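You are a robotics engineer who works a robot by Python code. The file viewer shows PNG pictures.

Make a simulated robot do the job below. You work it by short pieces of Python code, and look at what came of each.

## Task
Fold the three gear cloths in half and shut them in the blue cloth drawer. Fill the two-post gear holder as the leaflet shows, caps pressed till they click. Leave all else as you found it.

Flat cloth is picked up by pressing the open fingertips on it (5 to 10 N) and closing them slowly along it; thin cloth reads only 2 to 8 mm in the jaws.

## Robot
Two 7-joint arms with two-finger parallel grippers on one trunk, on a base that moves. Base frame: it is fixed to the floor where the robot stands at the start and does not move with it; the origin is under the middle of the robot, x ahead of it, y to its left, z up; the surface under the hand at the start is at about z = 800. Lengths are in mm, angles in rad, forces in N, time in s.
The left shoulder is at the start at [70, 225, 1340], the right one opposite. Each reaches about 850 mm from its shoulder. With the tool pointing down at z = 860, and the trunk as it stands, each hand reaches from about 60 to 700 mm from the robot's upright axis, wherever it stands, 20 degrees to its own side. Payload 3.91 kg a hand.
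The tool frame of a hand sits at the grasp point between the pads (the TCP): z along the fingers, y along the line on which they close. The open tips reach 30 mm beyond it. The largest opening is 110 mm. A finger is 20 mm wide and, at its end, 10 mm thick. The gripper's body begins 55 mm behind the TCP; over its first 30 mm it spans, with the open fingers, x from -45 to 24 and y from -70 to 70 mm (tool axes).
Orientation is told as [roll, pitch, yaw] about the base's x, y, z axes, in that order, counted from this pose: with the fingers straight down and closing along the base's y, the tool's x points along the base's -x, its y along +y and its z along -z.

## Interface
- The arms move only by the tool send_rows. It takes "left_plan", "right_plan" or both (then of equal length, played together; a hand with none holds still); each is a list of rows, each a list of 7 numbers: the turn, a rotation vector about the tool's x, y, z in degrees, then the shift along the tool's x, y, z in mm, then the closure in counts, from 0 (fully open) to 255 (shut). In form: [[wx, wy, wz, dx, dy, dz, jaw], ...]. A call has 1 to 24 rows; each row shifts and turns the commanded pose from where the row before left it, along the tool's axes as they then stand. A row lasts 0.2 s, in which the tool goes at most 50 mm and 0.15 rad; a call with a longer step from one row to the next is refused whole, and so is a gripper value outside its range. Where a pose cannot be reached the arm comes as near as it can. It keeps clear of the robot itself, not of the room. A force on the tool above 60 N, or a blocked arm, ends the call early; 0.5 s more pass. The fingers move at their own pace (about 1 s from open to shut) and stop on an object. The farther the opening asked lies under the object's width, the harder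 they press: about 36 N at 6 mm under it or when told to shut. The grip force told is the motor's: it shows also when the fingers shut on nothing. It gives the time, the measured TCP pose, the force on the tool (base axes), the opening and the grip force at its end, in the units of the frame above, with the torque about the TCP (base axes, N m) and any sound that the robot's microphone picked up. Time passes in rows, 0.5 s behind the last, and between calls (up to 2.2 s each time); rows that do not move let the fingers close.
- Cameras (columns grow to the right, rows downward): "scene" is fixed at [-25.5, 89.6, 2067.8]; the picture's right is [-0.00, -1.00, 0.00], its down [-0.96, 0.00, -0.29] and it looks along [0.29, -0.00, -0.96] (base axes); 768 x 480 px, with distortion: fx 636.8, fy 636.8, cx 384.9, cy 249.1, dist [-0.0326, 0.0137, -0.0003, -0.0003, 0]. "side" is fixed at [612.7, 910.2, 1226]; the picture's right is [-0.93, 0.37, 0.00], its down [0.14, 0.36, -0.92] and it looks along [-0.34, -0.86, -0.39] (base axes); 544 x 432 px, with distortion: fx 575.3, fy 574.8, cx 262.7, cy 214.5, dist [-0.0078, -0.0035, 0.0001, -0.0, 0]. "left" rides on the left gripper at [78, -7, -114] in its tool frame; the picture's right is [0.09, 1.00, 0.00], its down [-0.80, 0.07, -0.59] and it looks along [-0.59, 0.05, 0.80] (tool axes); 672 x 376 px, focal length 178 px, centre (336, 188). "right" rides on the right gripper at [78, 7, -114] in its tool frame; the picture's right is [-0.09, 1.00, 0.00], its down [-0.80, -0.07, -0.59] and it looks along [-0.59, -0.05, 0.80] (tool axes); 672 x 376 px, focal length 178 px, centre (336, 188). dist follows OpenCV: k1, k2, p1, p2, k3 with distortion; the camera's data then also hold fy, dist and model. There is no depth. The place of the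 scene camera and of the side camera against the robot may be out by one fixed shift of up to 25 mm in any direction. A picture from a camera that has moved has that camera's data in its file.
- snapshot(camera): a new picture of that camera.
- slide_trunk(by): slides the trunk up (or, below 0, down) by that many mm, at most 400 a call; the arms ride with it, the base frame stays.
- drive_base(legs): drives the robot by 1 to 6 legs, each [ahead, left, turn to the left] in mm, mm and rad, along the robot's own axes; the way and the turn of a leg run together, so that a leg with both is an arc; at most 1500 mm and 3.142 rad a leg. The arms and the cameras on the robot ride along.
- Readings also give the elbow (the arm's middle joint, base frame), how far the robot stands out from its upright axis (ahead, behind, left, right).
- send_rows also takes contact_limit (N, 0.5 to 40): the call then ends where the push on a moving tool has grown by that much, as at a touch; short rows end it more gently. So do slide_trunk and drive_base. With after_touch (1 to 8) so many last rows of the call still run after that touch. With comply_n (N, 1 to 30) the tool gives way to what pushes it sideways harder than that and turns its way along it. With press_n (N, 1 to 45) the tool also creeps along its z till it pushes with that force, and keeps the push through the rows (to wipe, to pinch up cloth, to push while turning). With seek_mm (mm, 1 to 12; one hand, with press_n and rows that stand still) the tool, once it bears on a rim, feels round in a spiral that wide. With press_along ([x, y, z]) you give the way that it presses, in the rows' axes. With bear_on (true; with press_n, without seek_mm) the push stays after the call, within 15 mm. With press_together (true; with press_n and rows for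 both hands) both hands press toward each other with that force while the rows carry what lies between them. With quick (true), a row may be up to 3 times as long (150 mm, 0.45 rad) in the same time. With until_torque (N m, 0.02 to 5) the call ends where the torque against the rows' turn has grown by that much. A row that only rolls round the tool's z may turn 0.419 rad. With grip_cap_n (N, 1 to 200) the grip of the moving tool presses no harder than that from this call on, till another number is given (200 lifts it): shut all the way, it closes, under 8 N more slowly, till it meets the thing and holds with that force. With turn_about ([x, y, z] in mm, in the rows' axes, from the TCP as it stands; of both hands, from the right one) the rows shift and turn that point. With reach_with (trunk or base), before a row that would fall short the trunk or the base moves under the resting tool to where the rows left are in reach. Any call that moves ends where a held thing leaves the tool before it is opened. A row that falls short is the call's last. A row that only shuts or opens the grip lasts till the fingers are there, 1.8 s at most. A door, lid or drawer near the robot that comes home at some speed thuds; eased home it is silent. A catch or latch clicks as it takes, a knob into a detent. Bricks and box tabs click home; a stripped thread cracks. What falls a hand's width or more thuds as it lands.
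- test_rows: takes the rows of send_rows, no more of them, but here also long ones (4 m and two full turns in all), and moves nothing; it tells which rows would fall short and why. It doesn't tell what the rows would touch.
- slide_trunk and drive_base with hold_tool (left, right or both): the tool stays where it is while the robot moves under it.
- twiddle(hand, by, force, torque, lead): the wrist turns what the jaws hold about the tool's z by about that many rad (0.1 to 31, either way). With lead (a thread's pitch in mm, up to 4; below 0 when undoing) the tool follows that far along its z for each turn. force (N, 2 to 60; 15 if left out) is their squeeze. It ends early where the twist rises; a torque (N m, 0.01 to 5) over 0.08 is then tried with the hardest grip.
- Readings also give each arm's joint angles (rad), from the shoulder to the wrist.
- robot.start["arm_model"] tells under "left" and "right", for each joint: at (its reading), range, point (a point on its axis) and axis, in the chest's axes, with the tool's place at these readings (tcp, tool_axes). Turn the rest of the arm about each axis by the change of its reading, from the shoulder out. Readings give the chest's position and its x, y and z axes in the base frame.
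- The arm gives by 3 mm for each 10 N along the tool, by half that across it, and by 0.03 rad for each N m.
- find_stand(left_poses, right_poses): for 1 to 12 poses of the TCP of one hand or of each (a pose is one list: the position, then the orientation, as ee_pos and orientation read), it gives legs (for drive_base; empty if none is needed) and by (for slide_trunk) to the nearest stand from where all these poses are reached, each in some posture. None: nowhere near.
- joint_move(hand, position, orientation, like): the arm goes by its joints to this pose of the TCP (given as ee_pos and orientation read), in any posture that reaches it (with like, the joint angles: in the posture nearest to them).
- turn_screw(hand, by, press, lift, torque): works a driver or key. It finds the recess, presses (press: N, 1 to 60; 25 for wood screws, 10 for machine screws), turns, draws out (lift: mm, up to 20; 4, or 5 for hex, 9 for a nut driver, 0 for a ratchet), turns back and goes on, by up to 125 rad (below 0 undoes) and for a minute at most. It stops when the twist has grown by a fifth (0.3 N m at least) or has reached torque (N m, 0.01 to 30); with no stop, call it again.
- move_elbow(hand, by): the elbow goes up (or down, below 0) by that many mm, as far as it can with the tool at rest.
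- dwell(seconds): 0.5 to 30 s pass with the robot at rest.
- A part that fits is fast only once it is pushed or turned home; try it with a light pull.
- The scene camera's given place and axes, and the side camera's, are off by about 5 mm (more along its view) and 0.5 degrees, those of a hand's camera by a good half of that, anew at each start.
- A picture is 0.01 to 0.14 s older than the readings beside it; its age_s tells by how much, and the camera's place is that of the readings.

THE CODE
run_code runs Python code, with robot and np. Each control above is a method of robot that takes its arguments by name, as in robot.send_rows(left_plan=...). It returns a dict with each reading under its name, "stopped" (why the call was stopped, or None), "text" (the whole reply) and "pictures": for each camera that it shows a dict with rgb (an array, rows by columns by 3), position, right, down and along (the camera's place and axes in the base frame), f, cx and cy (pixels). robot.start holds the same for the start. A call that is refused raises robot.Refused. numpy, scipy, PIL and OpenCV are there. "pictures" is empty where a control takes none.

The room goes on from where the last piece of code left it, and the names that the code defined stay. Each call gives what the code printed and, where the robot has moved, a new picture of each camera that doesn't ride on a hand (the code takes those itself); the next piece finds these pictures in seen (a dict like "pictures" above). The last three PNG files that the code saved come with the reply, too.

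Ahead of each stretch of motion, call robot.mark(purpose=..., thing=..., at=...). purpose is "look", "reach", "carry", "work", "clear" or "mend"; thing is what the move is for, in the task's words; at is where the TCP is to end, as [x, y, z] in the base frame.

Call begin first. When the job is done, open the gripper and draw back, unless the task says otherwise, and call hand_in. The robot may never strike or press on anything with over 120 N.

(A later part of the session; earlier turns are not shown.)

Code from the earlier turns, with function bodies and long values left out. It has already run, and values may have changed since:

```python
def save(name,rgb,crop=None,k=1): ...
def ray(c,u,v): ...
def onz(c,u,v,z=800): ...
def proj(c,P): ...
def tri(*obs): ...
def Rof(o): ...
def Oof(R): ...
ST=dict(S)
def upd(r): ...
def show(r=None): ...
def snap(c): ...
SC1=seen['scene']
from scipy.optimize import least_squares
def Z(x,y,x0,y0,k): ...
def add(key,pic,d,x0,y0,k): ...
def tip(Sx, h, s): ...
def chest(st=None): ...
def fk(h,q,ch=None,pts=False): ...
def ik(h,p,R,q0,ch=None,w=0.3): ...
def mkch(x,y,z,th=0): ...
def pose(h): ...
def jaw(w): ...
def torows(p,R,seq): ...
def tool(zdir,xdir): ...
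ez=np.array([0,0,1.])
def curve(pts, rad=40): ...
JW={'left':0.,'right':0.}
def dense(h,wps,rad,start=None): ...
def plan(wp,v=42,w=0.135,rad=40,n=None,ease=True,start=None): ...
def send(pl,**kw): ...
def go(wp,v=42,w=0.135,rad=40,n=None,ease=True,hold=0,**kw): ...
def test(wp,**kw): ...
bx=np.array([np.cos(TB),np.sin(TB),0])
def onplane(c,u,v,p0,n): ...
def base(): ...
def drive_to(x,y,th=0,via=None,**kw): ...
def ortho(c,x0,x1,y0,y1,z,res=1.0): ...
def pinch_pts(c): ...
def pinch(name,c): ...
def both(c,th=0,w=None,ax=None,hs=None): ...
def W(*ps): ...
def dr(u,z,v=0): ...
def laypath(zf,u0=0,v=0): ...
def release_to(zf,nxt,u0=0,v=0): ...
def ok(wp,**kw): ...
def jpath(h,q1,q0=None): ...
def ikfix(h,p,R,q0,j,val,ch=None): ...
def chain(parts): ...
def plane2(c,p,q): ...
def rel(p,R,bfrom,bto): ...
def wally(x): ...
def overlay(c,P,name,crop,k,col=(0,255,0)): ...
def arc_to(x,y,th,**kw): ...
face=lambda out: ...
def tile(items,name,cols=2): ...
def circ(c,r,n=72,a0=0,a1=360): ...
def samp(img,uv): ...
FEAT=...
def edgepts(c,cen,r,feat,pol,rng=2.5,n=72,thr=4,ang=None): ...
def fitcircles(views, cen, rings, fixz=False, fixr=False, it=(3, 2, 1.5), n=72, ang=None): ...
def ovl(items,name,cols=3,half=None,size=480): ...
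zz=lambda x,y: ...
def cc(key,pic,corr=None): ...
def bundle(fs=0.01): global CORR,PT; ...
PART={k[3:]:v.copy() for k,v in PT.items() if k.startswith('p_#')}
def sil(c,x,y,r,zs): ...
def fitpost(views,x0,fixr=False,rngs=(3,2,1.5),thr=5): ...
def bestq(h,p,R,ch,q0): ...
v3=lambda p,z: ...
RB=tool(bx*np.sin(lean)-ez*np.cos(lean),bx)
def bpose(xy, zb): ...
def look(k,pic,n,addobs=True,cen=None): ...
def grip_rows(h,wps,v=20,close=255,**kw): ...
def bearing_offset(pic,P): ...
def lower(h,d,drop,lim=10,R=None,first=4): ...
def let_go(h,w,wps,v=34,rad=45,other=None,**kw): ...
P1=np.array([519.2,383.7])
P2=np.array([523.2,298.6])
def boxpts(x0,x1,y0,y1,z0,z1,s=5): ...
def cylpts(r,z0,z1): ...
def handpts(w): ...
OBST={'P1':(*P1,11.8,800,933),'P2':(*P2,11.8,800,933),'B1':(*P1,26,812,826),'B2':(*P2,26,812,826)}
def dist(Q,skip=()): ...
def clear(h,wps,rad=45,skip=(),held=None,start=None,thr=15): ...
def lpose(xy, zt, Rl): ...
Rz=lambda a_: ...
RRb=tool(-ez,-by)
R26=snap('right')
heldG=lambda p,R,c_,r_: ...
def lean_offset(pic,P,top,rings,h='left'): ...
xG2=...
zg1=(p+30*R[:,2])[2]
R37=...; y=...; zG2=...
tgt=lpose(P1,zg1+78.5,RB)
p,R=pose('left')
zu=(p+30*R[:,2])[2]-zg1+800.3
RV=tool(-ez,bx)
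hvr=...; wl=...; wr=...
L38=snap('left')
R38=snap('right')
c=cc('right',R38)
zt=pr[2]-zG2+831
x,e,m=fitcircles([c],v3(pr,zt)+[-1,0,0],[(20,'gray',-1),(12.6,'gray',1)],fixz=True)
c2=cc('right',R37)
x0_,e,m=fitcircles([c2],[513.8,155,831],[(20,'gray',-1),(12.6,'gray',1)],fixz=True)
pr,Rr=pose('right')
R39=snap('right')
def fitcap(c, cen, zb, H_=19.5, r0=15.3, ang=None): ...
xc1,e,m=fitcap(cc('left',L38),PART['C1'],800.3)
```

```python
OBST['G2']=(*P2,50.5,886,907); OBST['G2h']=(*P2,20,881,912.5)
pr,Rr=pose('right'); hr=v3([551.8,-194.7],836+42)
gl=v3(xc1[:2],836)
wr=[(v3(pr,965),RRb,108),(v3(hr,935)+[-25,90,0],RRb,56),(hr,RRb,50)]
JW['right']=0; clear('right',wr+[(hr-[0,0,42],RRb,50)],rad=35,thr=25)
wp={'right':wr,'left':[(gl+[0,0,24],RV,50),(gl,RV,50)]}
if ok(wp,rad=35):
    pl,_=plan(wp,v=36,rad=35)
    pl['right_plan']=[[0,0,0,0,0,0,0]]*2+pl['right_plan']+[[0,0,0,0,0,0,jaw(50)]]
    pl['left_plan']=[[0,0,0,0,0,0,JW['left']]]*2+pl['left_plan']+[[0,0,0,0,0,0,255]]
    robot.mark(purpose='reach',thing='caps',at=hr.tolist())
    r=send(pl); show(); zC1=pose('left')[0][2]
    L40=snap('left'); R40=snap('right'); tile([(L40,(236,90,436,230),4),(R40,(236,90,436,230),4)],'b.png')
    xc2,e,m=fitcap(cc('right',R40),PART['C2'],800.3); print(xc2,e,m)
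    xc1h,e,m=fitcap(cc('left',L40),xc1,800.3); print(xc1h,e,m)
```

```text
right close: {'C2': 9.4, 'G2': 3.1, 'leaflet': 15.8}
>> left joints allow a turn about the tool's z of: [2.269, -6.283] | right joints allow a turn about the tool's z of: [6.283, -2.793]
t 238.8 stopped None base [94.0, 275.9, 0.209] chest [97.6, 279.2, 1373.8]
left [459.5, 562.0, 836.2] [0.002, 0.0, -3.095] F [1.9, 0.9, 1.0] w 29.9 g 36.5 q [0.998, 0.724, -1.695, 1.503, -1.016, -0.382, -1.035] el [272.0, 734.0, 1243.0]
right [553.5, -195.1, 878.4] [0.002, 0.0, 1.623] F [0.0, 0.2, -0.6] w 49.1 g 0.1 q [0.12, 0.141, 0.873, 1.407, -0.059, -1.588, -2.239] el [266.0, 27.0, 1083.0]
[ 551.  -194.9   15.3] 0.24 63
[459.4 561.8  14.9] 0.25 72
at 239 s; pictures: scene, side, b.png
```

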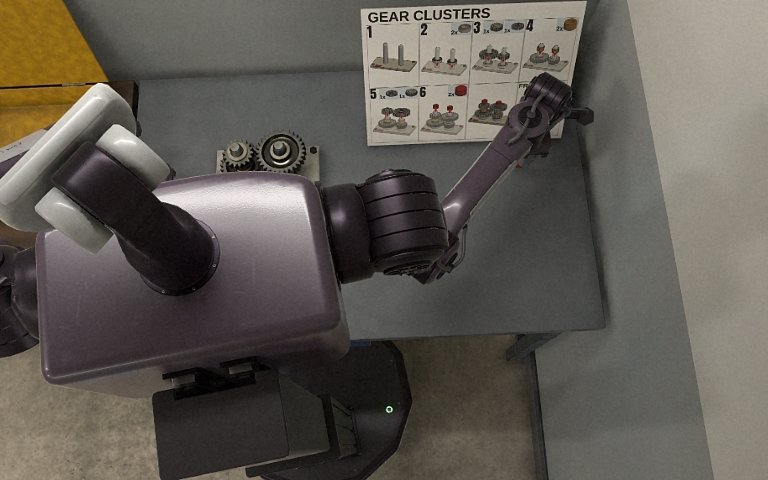

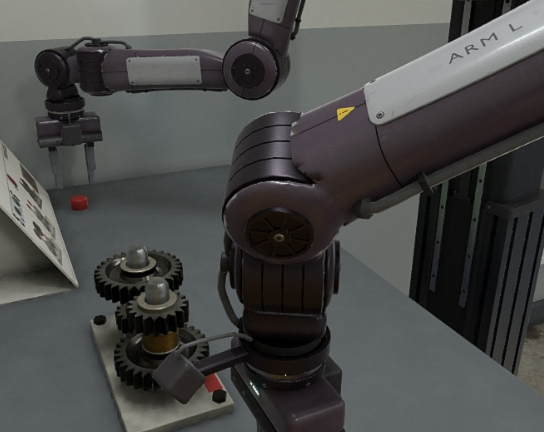

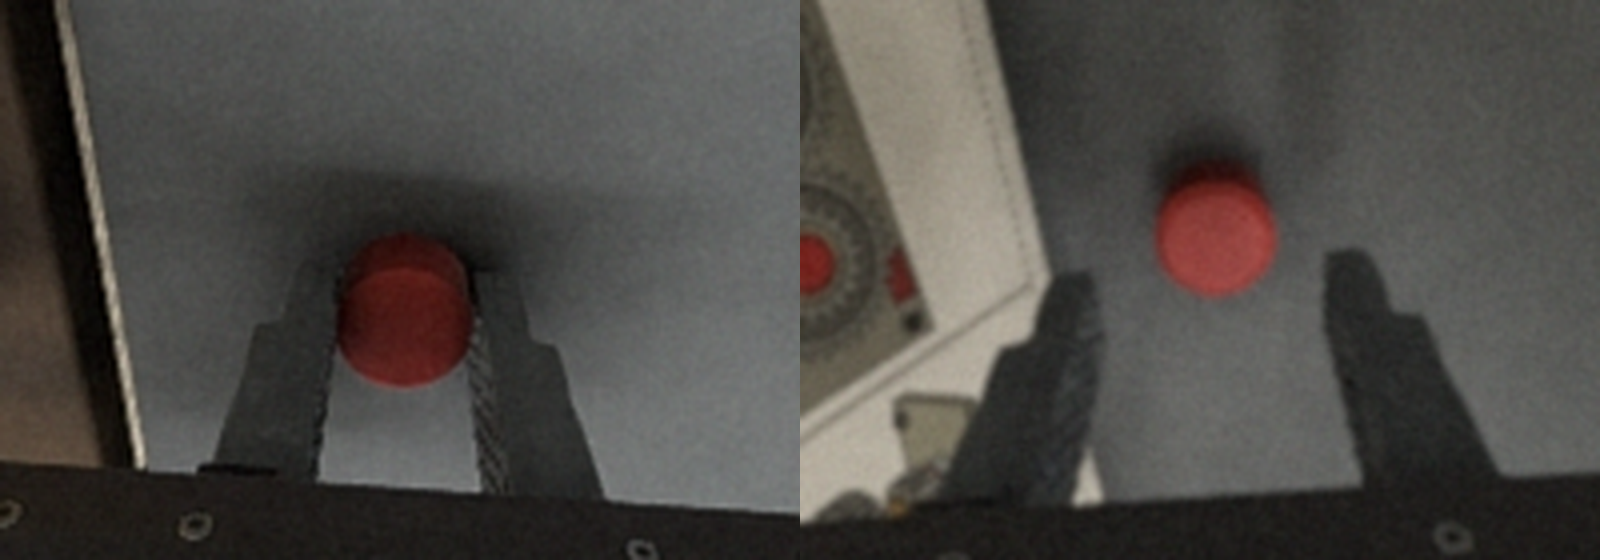

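```python
del OBST['C1']
p,R=pose('left'); hv=v3(P1+[0,-0.3],zC1+140); gr=v3(xc2[:2]+[0.7,0],836)
wp={'left':[(p+[5,-15,145],RV),(hv,RV)],'right':[(gr+[0,0,24],RRb,50),(gr,RRb,50)]}
JW['left']=jaw(30); clear('left',wp['left'],rad=60); JW['left']=255
if ok(wp,rad=60):
    pl,_=plan(wp,v=30,rad=60); pl['left_plan']+=[[0,0,0,0,0,0,255]]; pl['right_plan']+=[[0,0,0,0,0,0,255]]
    robot.mark(purpose='carry',thing='cap',at=hv.tolist())
    r=send(pl); show(); zC2=pose('right')[0][2]
    L41=snap('left'); R41=snap('right'); c=cc('left',L41); p,R=pose('left'); zb=p[2]-zC1+800.3
    x,e,m=fitcap(c,p,zb); print('cap',x,e,m,zb)
    y,e,m=fitcircles([c],v3(P1,912.5),[(19.8,'gray',-1)],fixz=True,ang=lambda P:P[:,0]>P1[0]-4); print('hub',y,e,m)
    ovl([(c,[circ(v3(x,zb+19.5),15,48),circ(v3(x,zb),15,48),circ(y[:3],y[3],48)])],'a.png',1,size=700)
```

```text
left close: {'P1': 13.4}
>> left joints allow a turn about the tool's z of: [2.967, -3.491] | right joints allow a turn about the tool's z of: [6.283, -2.793]
t 243.3 stopped None base [94.0, 275.9, 0.209] chest [98.2, 278.2, 1374.3]
left [519.6, 384.0, 975.4] [0.002, 0.0, -3.095] F [0.0, 1.4, 0.5] w 29.9 g 36.2 q [1.433, 0.248, -1.838, 1.546, -1.264, -0.127, -0.433] el [390.0, 627.0, 1329.0]
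right [551.3, -194.8, 836.0] [0.003, 0.005, 1.616] F [1.7, -1.1, 0.1] w 29.7 g 36.0 q [0.115, 0.15, 0.86, 1.283, -0.054, -1.468, -2.225] el [265.0, 24.0, 1084.0]
cap [519.6 384.   14.9] 0.24 72 939.4999999999999
hub [519.9 383.5 912.5  20.4] 0.11482722156746816 38
at 243 s; pictures: scene, side, a.png
```

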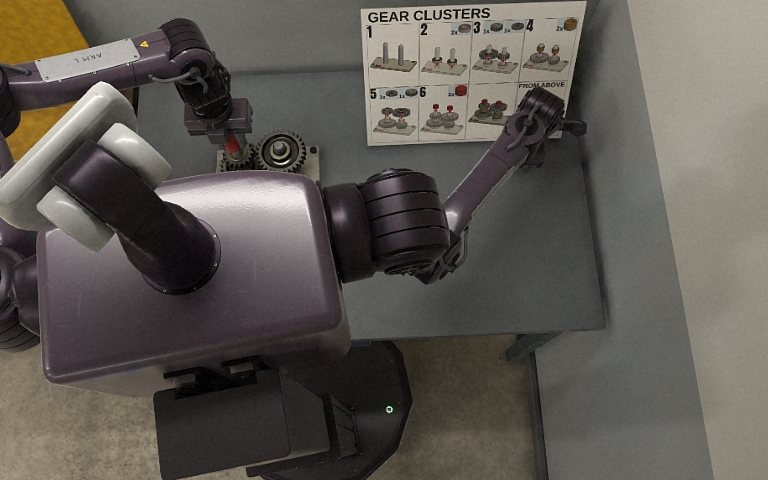

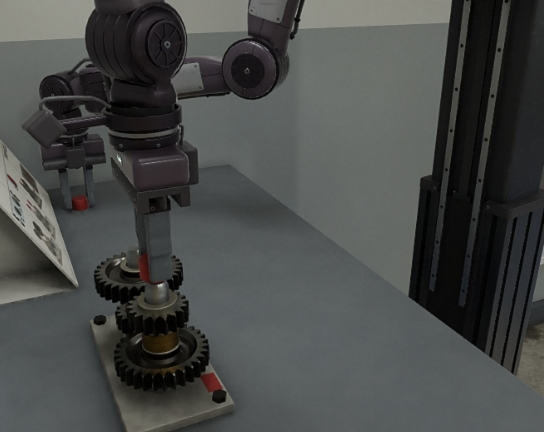

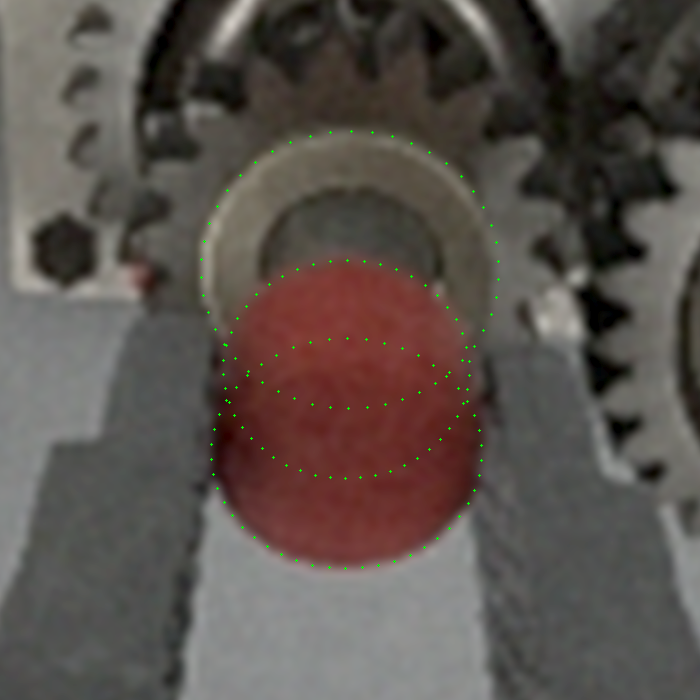

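```python
p,R=pose('left')
robot.mark(purpose='work',thing='cap',at=v3(P1,zC1+114).tolist())
seq=[(p+[-0.1,-0.5,-z],R,255) for z in(3,7,11,14,16,18,20,22,24,26)]
r=send({'left_plan':torows(p,R,seq)},contact_limit=8); show(); print('cap bottom',pose('left')[0][2]-zC1+800.3)
if 'click' not in r['text']:
    r=send({'left_plan':[[0,0,0,0,0,0,255]]*8},press_n=25); show(); print('cap bottom',pose('left')[0][2]-zC1+800.3)
L42=snap('left'); tile([(L42,(276,110,396,210),6),(snap('side'),(100,230,220,330),6)],'b.png')
```

```text
>> left joints allow a turn about the tool's z of: [2.967, -3.491] | stopped in row 10 (left hand): the force on the tool changed by as much as was asked; the commanded pose now lies on the row's line, as far along as the tool got
t 245.9 stopped stopped in row 10 (left hand): the force on the tool changed by as much as was asked; the commanded pose now lies on the row's line, as far along as the tool got base [94.0, 275.9, 0.209] chest [98.0, 277.9, 1374.2]
left [519.9, 383.7, 954.1] [0.002, -0.002, -3.096] F [-1.8, -0.6, 1.5] w 29.9 g 36.1 q [1.396, 0.234, -1.862, 1.503, -1.225, -0.148, -0.461] el [390.0, 623.0, 1317.0]
right [551.4, -194.7, 836.0] [0.003, 0.005, 1.616] F [0.3, -1.2, 0.1] w 29.7 g 36.5 q [0.115, 0.15, 0.859, 1.283, -0.054, -1.468, -2.224] el [265.0, 24.0, 1084.0]
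cap bottom 918.1999999999999
>> left joints allow a turn about the tool's z of: [2.967, -3.491] | heard: snap
t 247.6 stopped None base [93.9, 276.0, 0.209] chest [94.6, 277.7, 1374.3]
left [519.7, 383.4, 952.8] [0.002, 0.0, -3.095] F [-6.0, 1.5, 23.5] w 29.9 g 35.9 q [1.391, 0.227, -1.862, 1.485, -1.223, -0.147, -0.469] el [390.0, 621.0, 1316.0]
right [550.6, -194.6, 836.1] [0.003, 0.007, 1.616] F [1.0, -1.9, -1.7] w 29.7 g 36.1 q [0.117, 0.155, 0.853, 1.274, -0.052, -1.464, -2.222] el [266.0, 23.0, 1084.0]
cap bottom 916.8999999999999
at 248 s; pictures: scene, side, b.png
```

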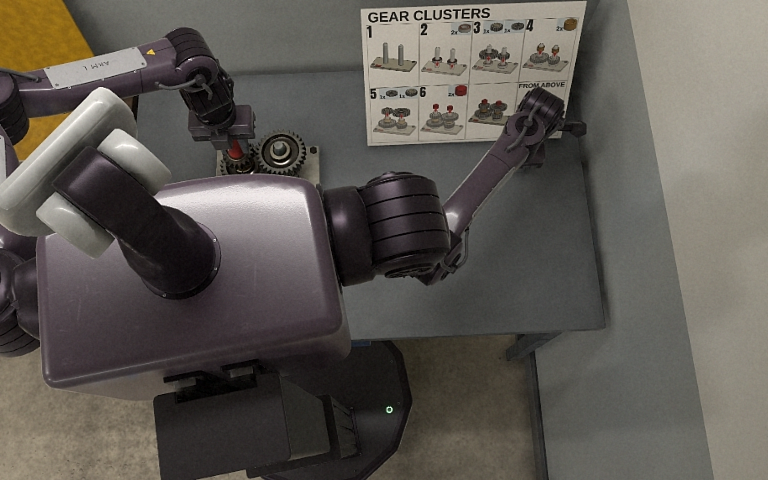

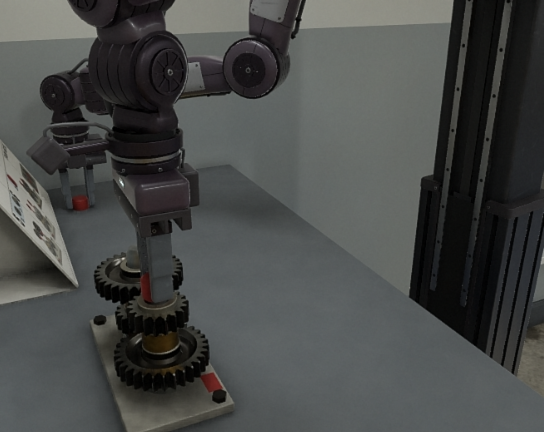

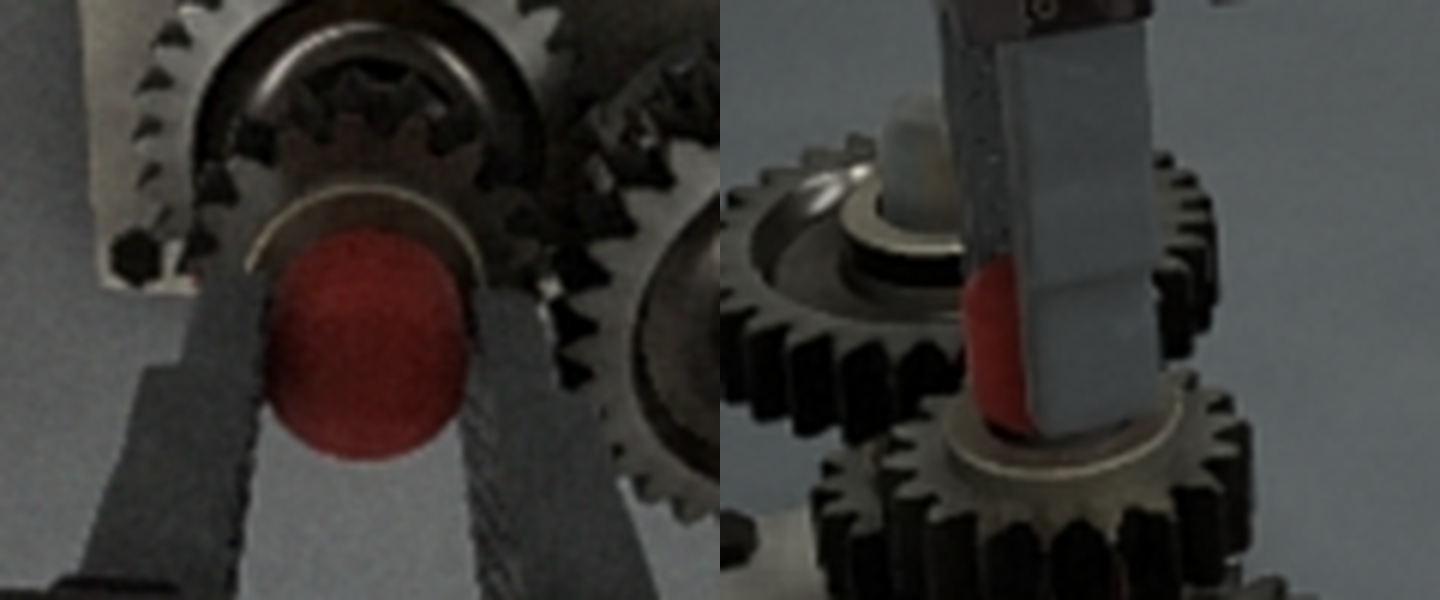

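```python
def light_pull(h):
    F=ST[h+'_force'][2]; up=max(0,F)*0.3+1.5
    r=send({h+'_plan':[[0,0,0,0,0,-up*0.6,255],[0,0,0,0,0,-up*0.4,255]]+[[0,0,0,0,0,0,255]]*3}); print(h,'after pull',ST[h+'_ee_pos'],ST[h+'_force'])
    return r
robot.mark(purpose='work',thing='cap',at=(pose('left')[0]+[0,0,1]).tolist())
r=light_pull('left'); show()
```

```text
>> left joints allow a turn about the tool's z of: [2.967, -3.491]
left after pull [519.7, 383.4, 952.8] [-2.4, -0.9, 3.3]
t 248.7 stopped None base [94.0, 275.9, 0.209] chest [97.8, 277.6, 1374.2]
left [519.7, 383.4, 952.8] [0.0, 0.0, -3.095] F [-2.4, -0.9, 3.3] w 29.9 g 36.1 q [1.393, 0.23, -1.862, 1.499, -1.225, -0.152, -0.461] el [390.0, 622.0, 1316.0]
right [551.2, -194.8, 836.0] [0.004, 0.005, 1.616] F [0.8, -0.6, -1.8] w 29.7 g 36.2 q [0.115, 0.15, 0.859, 1.283, -0.054, -1.468, -2.224] el [265.0, 24.0, 1084.0]
at 249 s; pictures: scene, side
```

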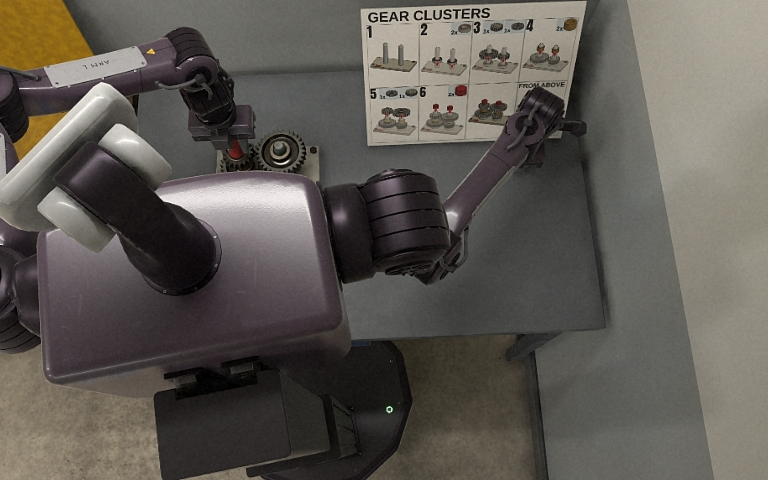

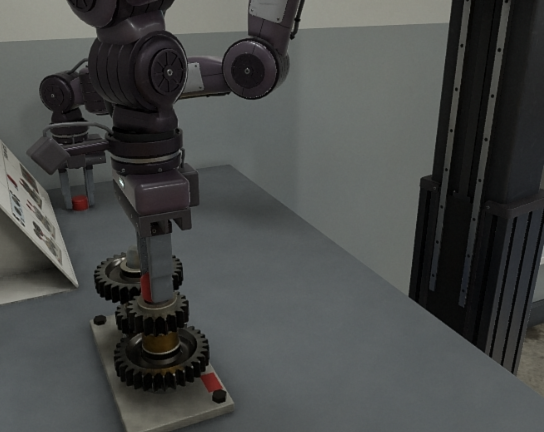

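```python
r=send({'left_plan':[[0,0,0,0,0,-2,255],[0,0,0,0,0,-1.3,255]]+[[0,0,0,0,0,0,255]]*2}); show()
```

```text
>> left joints allow a turn about the tool's z of: [2.967, -3.491]
t 249.6 stopped None base [94.0, 275.9, 0.209] chest [98.9, 277.8, 1374.2]
left [519.7, 383.4, 952.8] [0.002, -0.002, -3.095] F [-1.7, -1.7, -5.5] w 29.9 g 35.5 q [1.393, 0.234, -1.861, 1.503, -1.225, -0.152, -0.459] el [390.0, 622.0, 1316.0]
right [551.5, -194.7, 836.0] [0.004, 0.007, 1.616] F [0.9, -0.7, -1.4] w 29.7 g 36.8 q [0.113, 0.15, 0.859, 1.286, -0.054, -1.47, -2.224] el [265.0, 24.0, 1083.0]
at 250 s; pictures: scene, side
```

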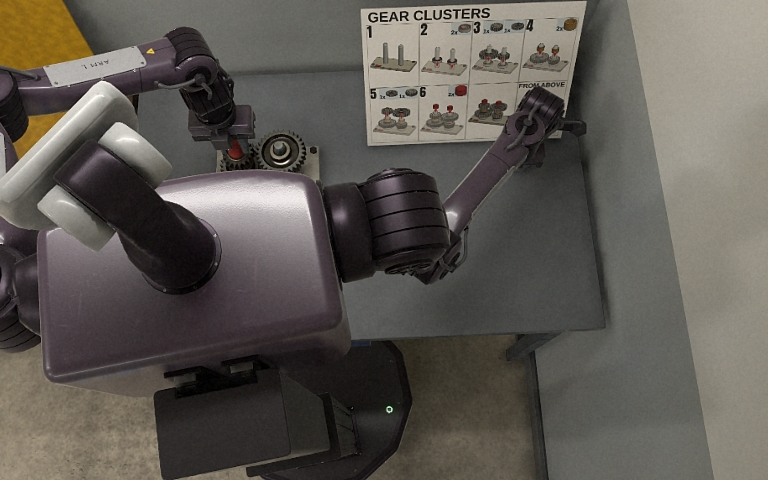

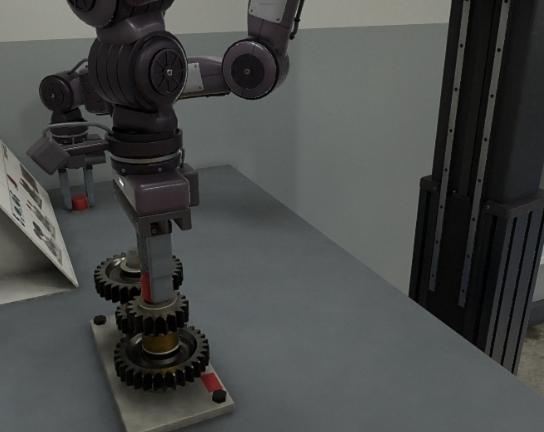

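```python
OBST['C1']=(*P1,15,917,937); del OBST['C2']
p,R=pose('left'); pr,Rr=pose('right')
hvr=v3(P2+[1.1,0.5],zC2+141)
wl=[(v3(p,1000),RV,60),(np.array([390,560,1005.]),RV,110)]
wr=[(pr+[-25,30,140],RRb),(hvr,RRb)]
JW['right']=jaw(30); clear('right',wr,rad=70,thr=20); JW['right']=255
robot.mark(purpose='carry',thing='second cap',at=hvr.tolist())
r=let_go('left',48,wl,v=36,rad=45,other={'right':wr}); show()
R43=snap('right'); c=cc('right',R43); pr,Rr=pose('right'); zb=pr[2]-zC2+800.3
x,e,m=fitcap(c,pr,zb); print('cap',x,e,m,zb)
y,e,m=fitcircles([c],v3(P2,912.5),[(19.8,'gray',-1)],fixz=True,ang=lambda P:P[:,1]<P2[1]+4); print('hub',y,e,m)
b=cc('side',snap('side'))
ovl([(c,[circ(v3(x,zb+19.5),15,48),circ(v3(x,zb),15,48),circ(y[:3],y[3],48)]),(b,[circ(v3(P1,917),15,36),circ(v3(P1,936.5),15,36),circ(v3(P1,912.5),20,36),circ(v3(x,zb),15,36),circ(v3(P2,933),8.4,24)])],'a.png',2,size=700)
```

```text
right close: {'P2': 14.2}
>> left joints allow a turn about the tool's z of: [2.443, -3.491] | right joints allow a turn about the tool's z of: [0.349, -1.222]
t 256.1 stopped None base [94.0, 275.9, 0.209] chest [97.0, 281.3, 1374.1]
left [389.9, 559.7, 1008.2] [0.0, -0.002, -3.087] F [0.7, 1.0, 1.7] w 108.9 g 0.1 q [1.587, 0.988, -1.981, 2.18, -1.236, -0.218, -0.569] el [243.0, 786.0, 1369.0]
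right [524.4, 299.4, 977.2] [0.002, 0.0, 1.616] F [-0.2, -0.5, -2.1] w 29.7 g 35.9 q [0.052, -0.024, -0.414, 1.829, -0.002, -1.885, -0.995] el [238.0, 95.0, 1076.0]
cap [523.2 300.3  15.3] 0.25 63 941.5
hub [523.4 298.2 912.5  20. ] 0.14196642471252724 43
at 256 s; pictures: scene, side, a.png
```

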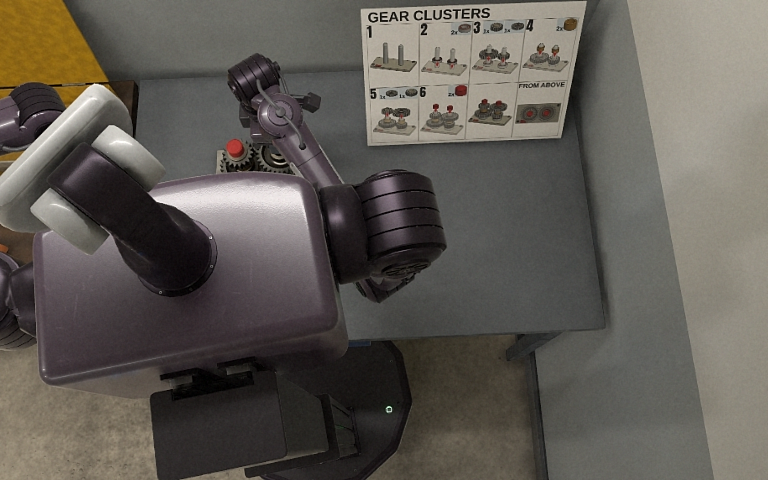

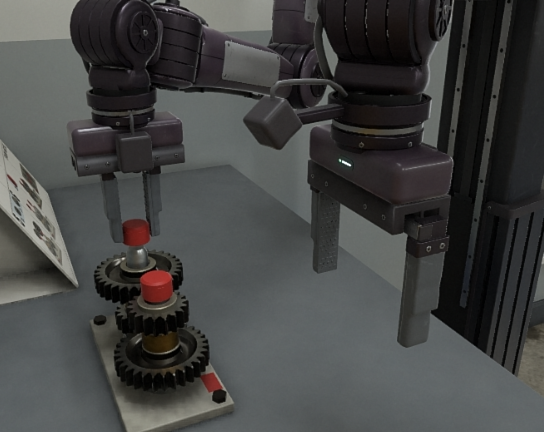

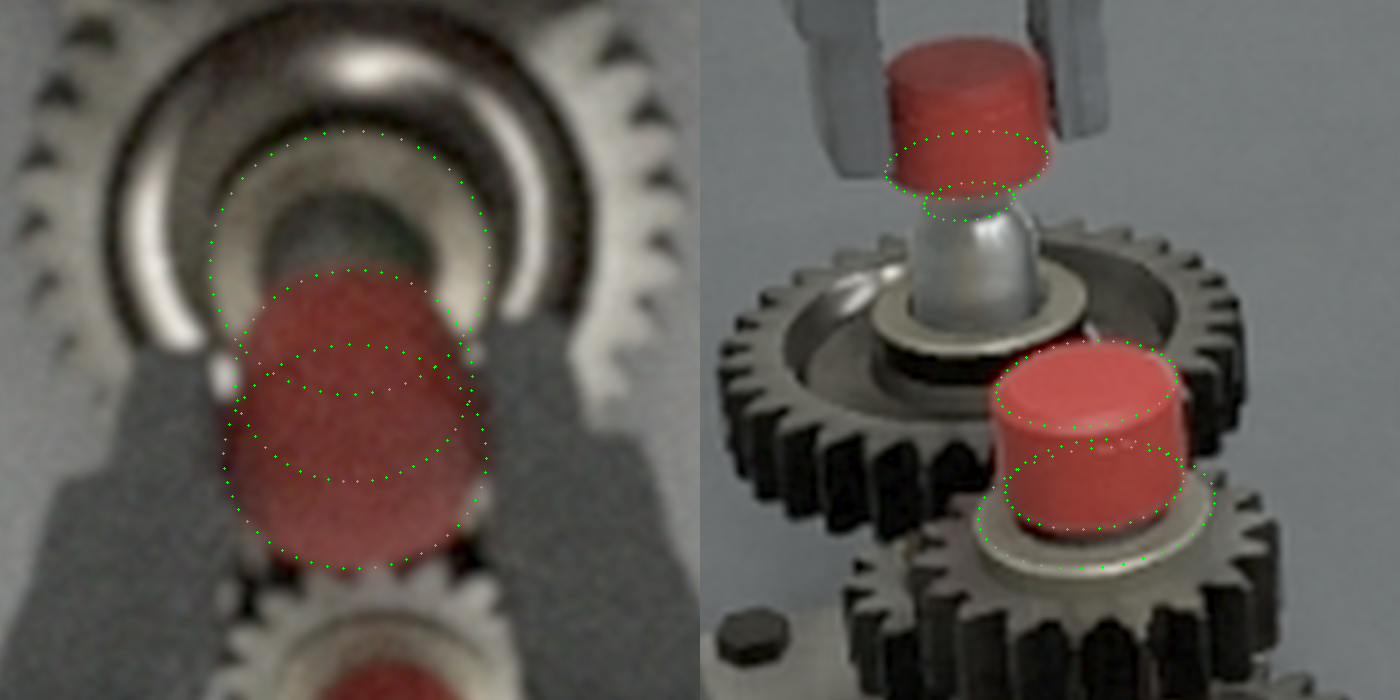

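```python
pr,Rr=pose('right')
robot.mark(purpose='work',thing='second cap',at=v3(P2,zC2+117).tolist())
seq=[(pr+[0.1,-1.4,-z],Rr,255) for z in(3,7,11,15,18,20,22,24,26,27.5)]
r=send({'right_plan':torows(pr,Rr,seq)},contact_limit=8); print('cap bottom',pose('right')[0][2]-zC2+800.3,ST['right_force'])
if 'heard' not in r['text']:
    r=send({'right_plan':[[0,0,0,0,0,0,255]]*8},press_n=25); print('cap bottom',pose('right')[0][2]-zC2+800.3)
show()
```

```text
>> right joints allow a turn about the tool's z of: [0.349, -1.396] | stopped in row 10 (right hand): the force on the tool changed by as much as was asked; the commanded pose now lies on the row's line, as far along as the tool got
cap bottom 917.8 [1.2, -2.2, 1.8]
>> right joints allow a turn about the tool's z of: [0.524, -1.571] | heard: snap
cap bottom 916.3
t 260.6 stopped None base [93.9, 275.9, 0.209] chest [93.3, 280.9, 1374.2]
left [388.7, 559.6, 1008.3] [0.0, -0.002, -3.087] F [0.4, 1.4, 1.8] w 108.9 g 0.0 q [1.585, 0.984, -1.981, 2.171, -1.234, -0.215, -0.572] el [244.0, 785.0, 1369.0]
right [524.7, 298.3, 952.0] [-0.003, -0.003, 1.616] F [-2.9, -3.6, 24.3] w 29.7 g 35.7 q [0.038, -0.019, -0.405, 1.77, -0.007, -1.806, -0.998] el [234.0, 93.1, 1075.0]
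at 261 s; pictures: scene, side
```

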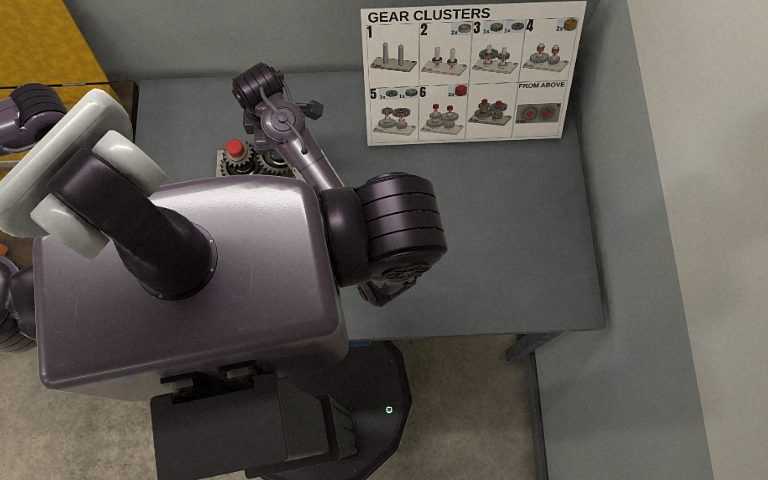

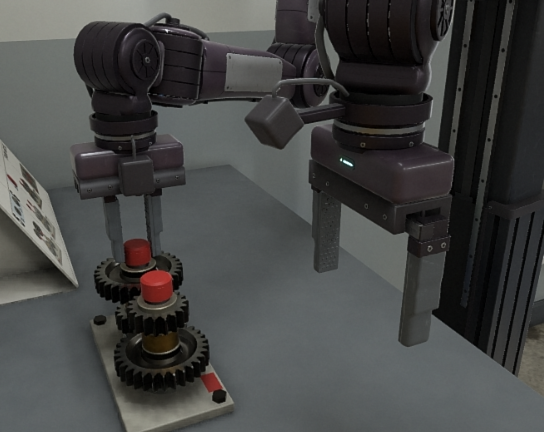

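```python
z0=pose('right')[0][2]
robot.mark(purpose='work',thing='second cap',at=(pose('right')[0]+[0,0,1]).tolist())
r=send({'right_plan':[[0,0,0,0,0,-d,255] for d in(5,4,2,1)]+[[0,0,0,0,0,0,255]]*2}); show()
print('rise',pose('right')[0][2]-z0)
if pose('right')[0][2]-z0<0.8 and ST['right_force'][2]<-3:
    pr,Rr=pose('right'); end=np.array([440,90,990.])
    robot.mark(purpose='clear',thing='second cap',at=end.tolist())
    r=let_go('right',48,[(v3(pr,990),RRb,60),(end,RRb,110)],v=34,rad=25); show()
    Lf=snap('left'); Rf=snap('right'); Sf=snap('side'); b=cc('side',Sf)
    ovl([(b,[circ(v3(P,z),r_,36) for P in(P1,P2) for z,r_ in((917,15),(936.5,15),(912.5,20))])],'a.png',1,half=95,size=1000)
    save('b.png',Lf['rgb'],k=2); save('c.png',Rf['rgb'],k=2)
```

```text
>> right joints allow a turn about the tool's z of: [0.349, -1.396]
t 261.8 stopped None base [94.0, 276.0, 0.209] chest [97.6, 281.6, 1373.9]
left [390.2, 559.9, 1008.4] [0.0, -0.002, -3.087] F [0.9, 1.6, 2.2] w 108.9 g 0.1 q [1.588, 0.988, -1.981, 2.182, -1.237, -0.216, -0.569] el [243.0, 786.0, 1369.0]
right [524.8, 298.3, 952.0] [-0.002, -0.002, 1.616] F [0.5, -1.0, -4.0] w 29.7 g 36.4 q [0.031, -0.016, -0.41, 1.782, -0.009, -1.812, -0.993] el [232.0, 91.0, 1075.0]
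rise 0.0
>> right joints allow a turn about the tool's z of: [0.873, -0.698]
t 265.7 stopped None base [94.0, 275.9, 0.209] chest [96.0, 280.6, 1374.1]
left [389.9, 559.4, 1008.2] [0.0, -0.002, -3.087] F [1.3, 1.5, 1.6] w 108.9 g 0.0 q [1.587, 0.986, -1.981, 2.175, -1.234, -0.215, -0.572] el [244.0, 786.0, 1369.0]
right [440.0, 89.1, 991.6] [-0.002, -0.002, 1.625] F [0.7, -1.3, 0.1] w 107.8 g 0.1 q [-0.475, -0.079, 0.134, 2.34, -0.019, -1.855, -1.555] el [87.0, 69.0, 1099.0]
at 266 s; pictures: scene, side, a.png, b.png, c.png
```

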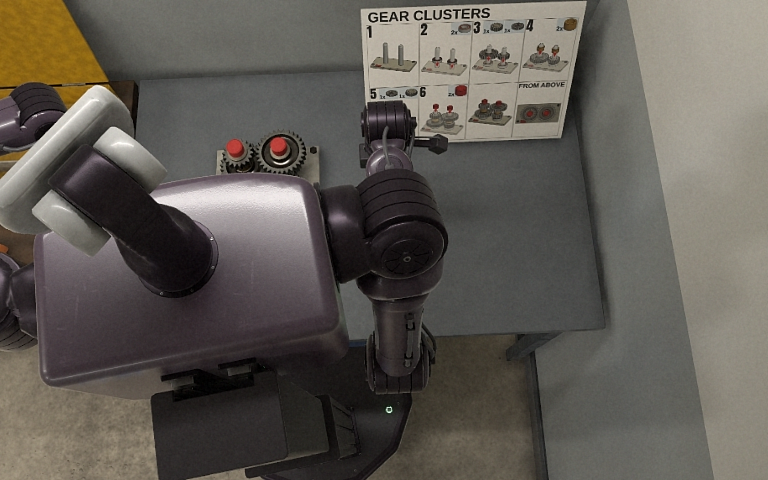

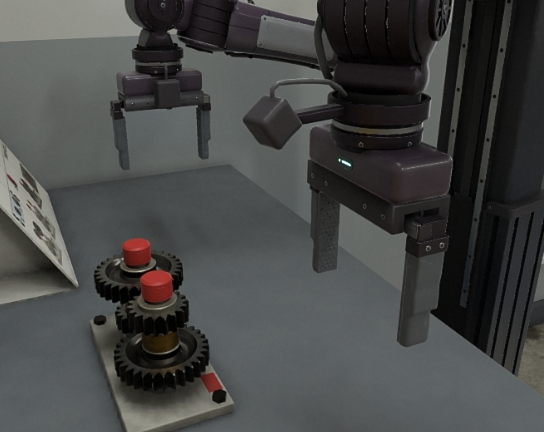

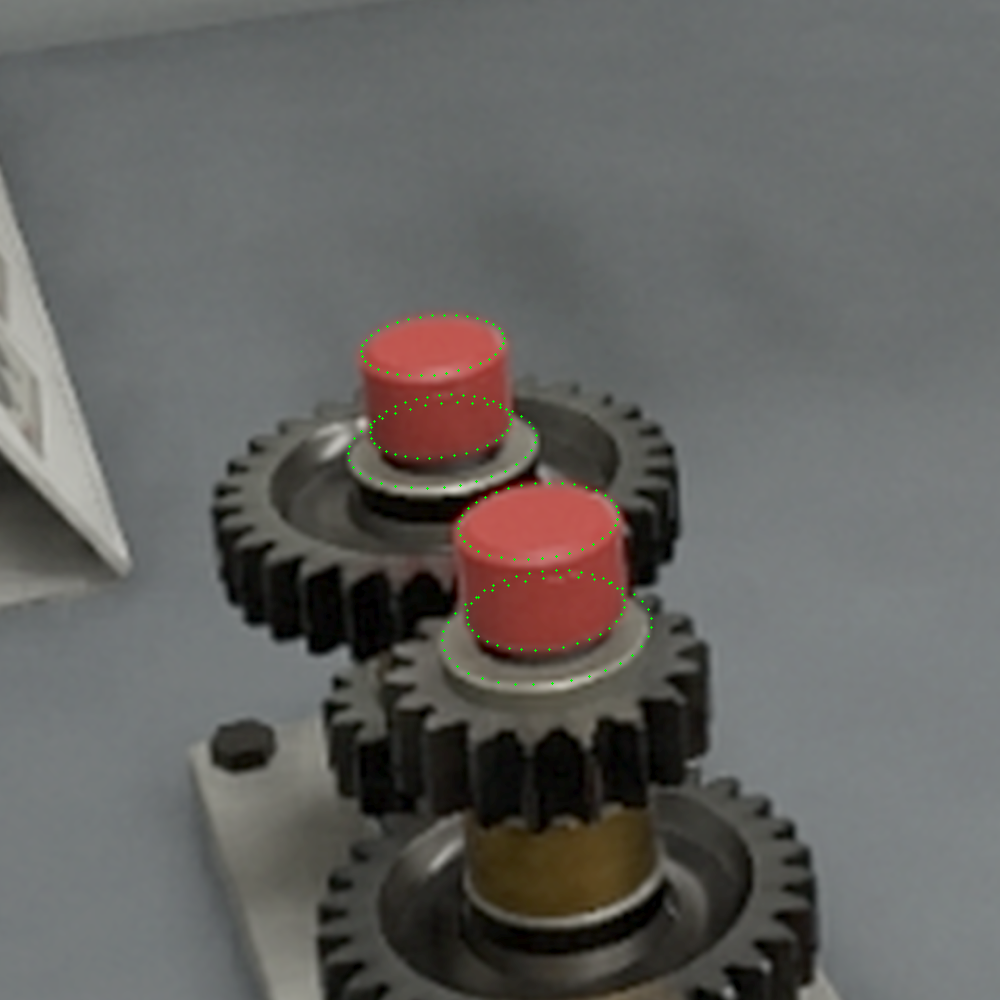

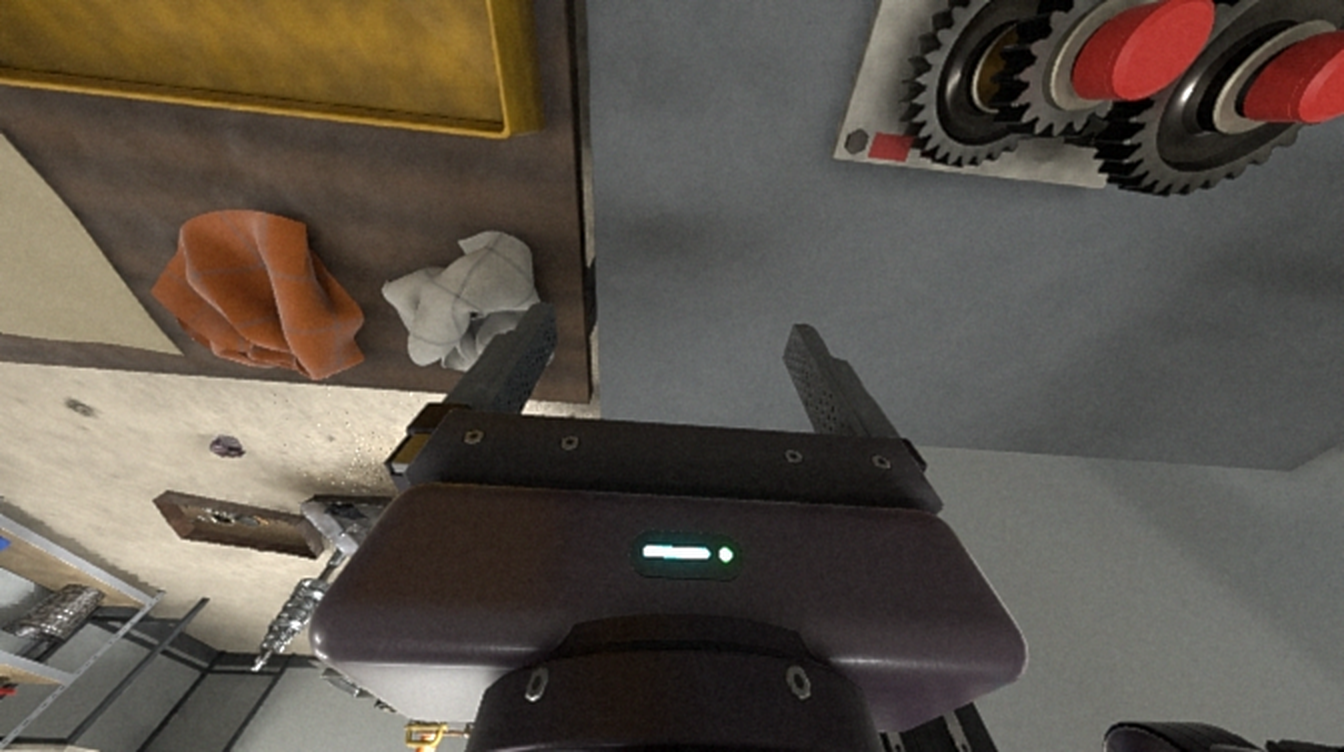

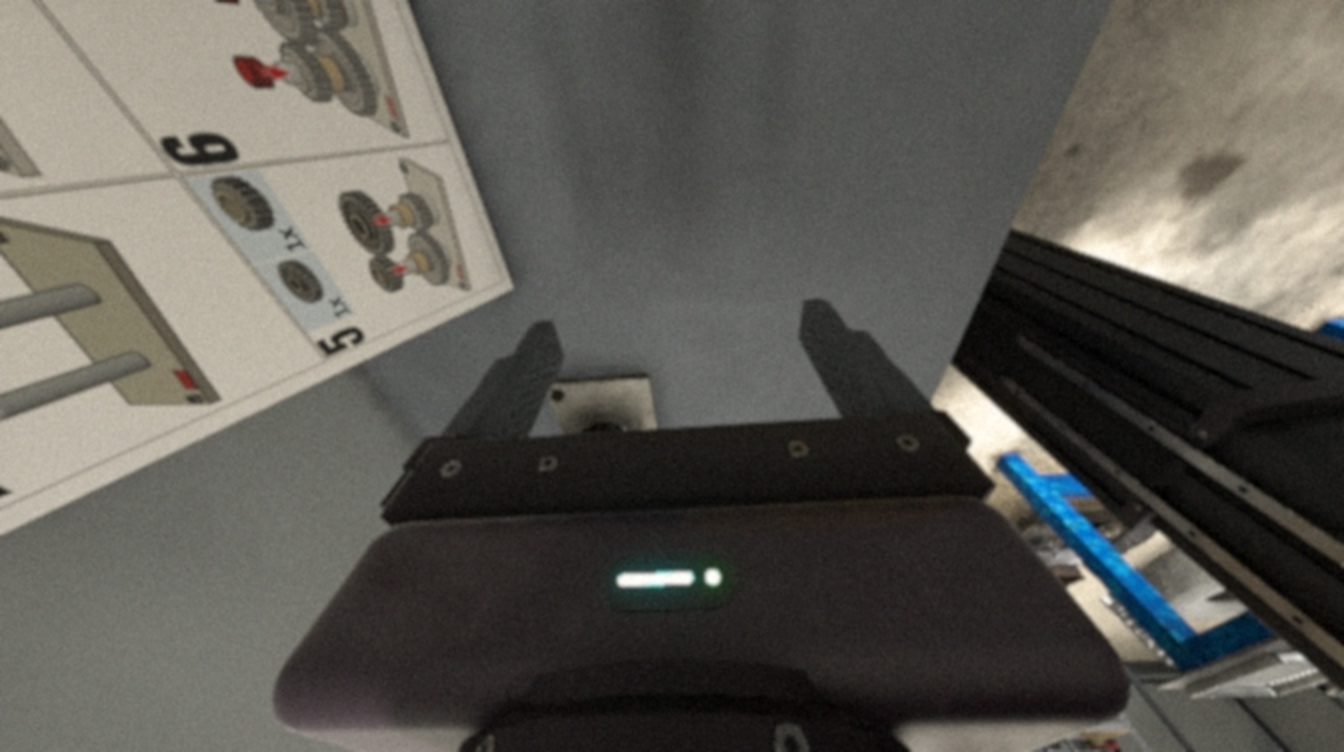

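```python
Sc=snap('scene'); tile([(SC1,(330,320,400,365),10),(Sc,(330,320,400,365),10)],'a.png')
```

```text
at 266 s; pictures: a.png
```

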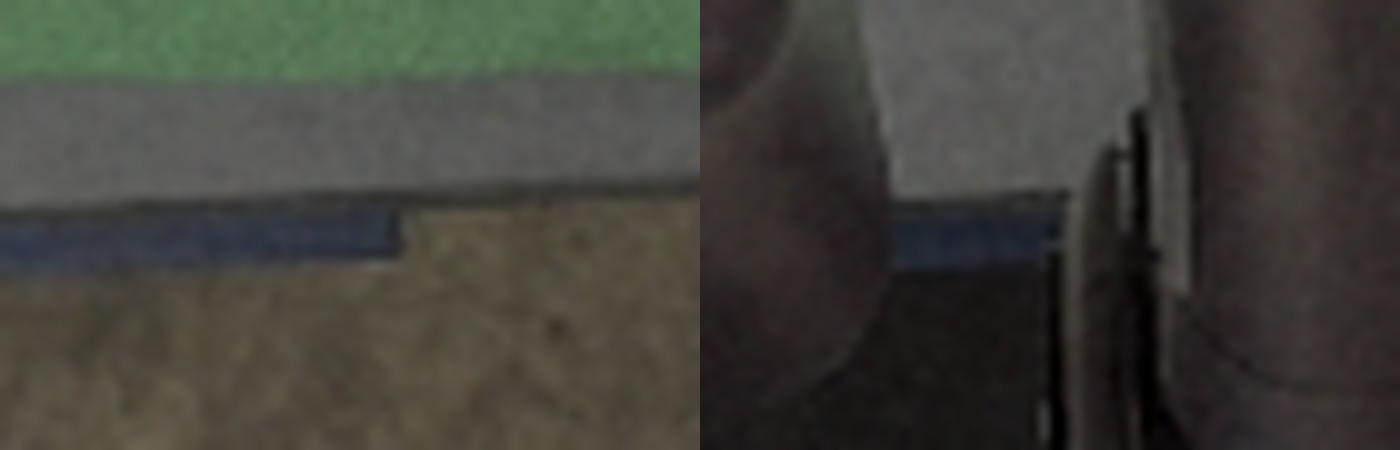

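Request:
hand_in()

```text
Handed in.
```

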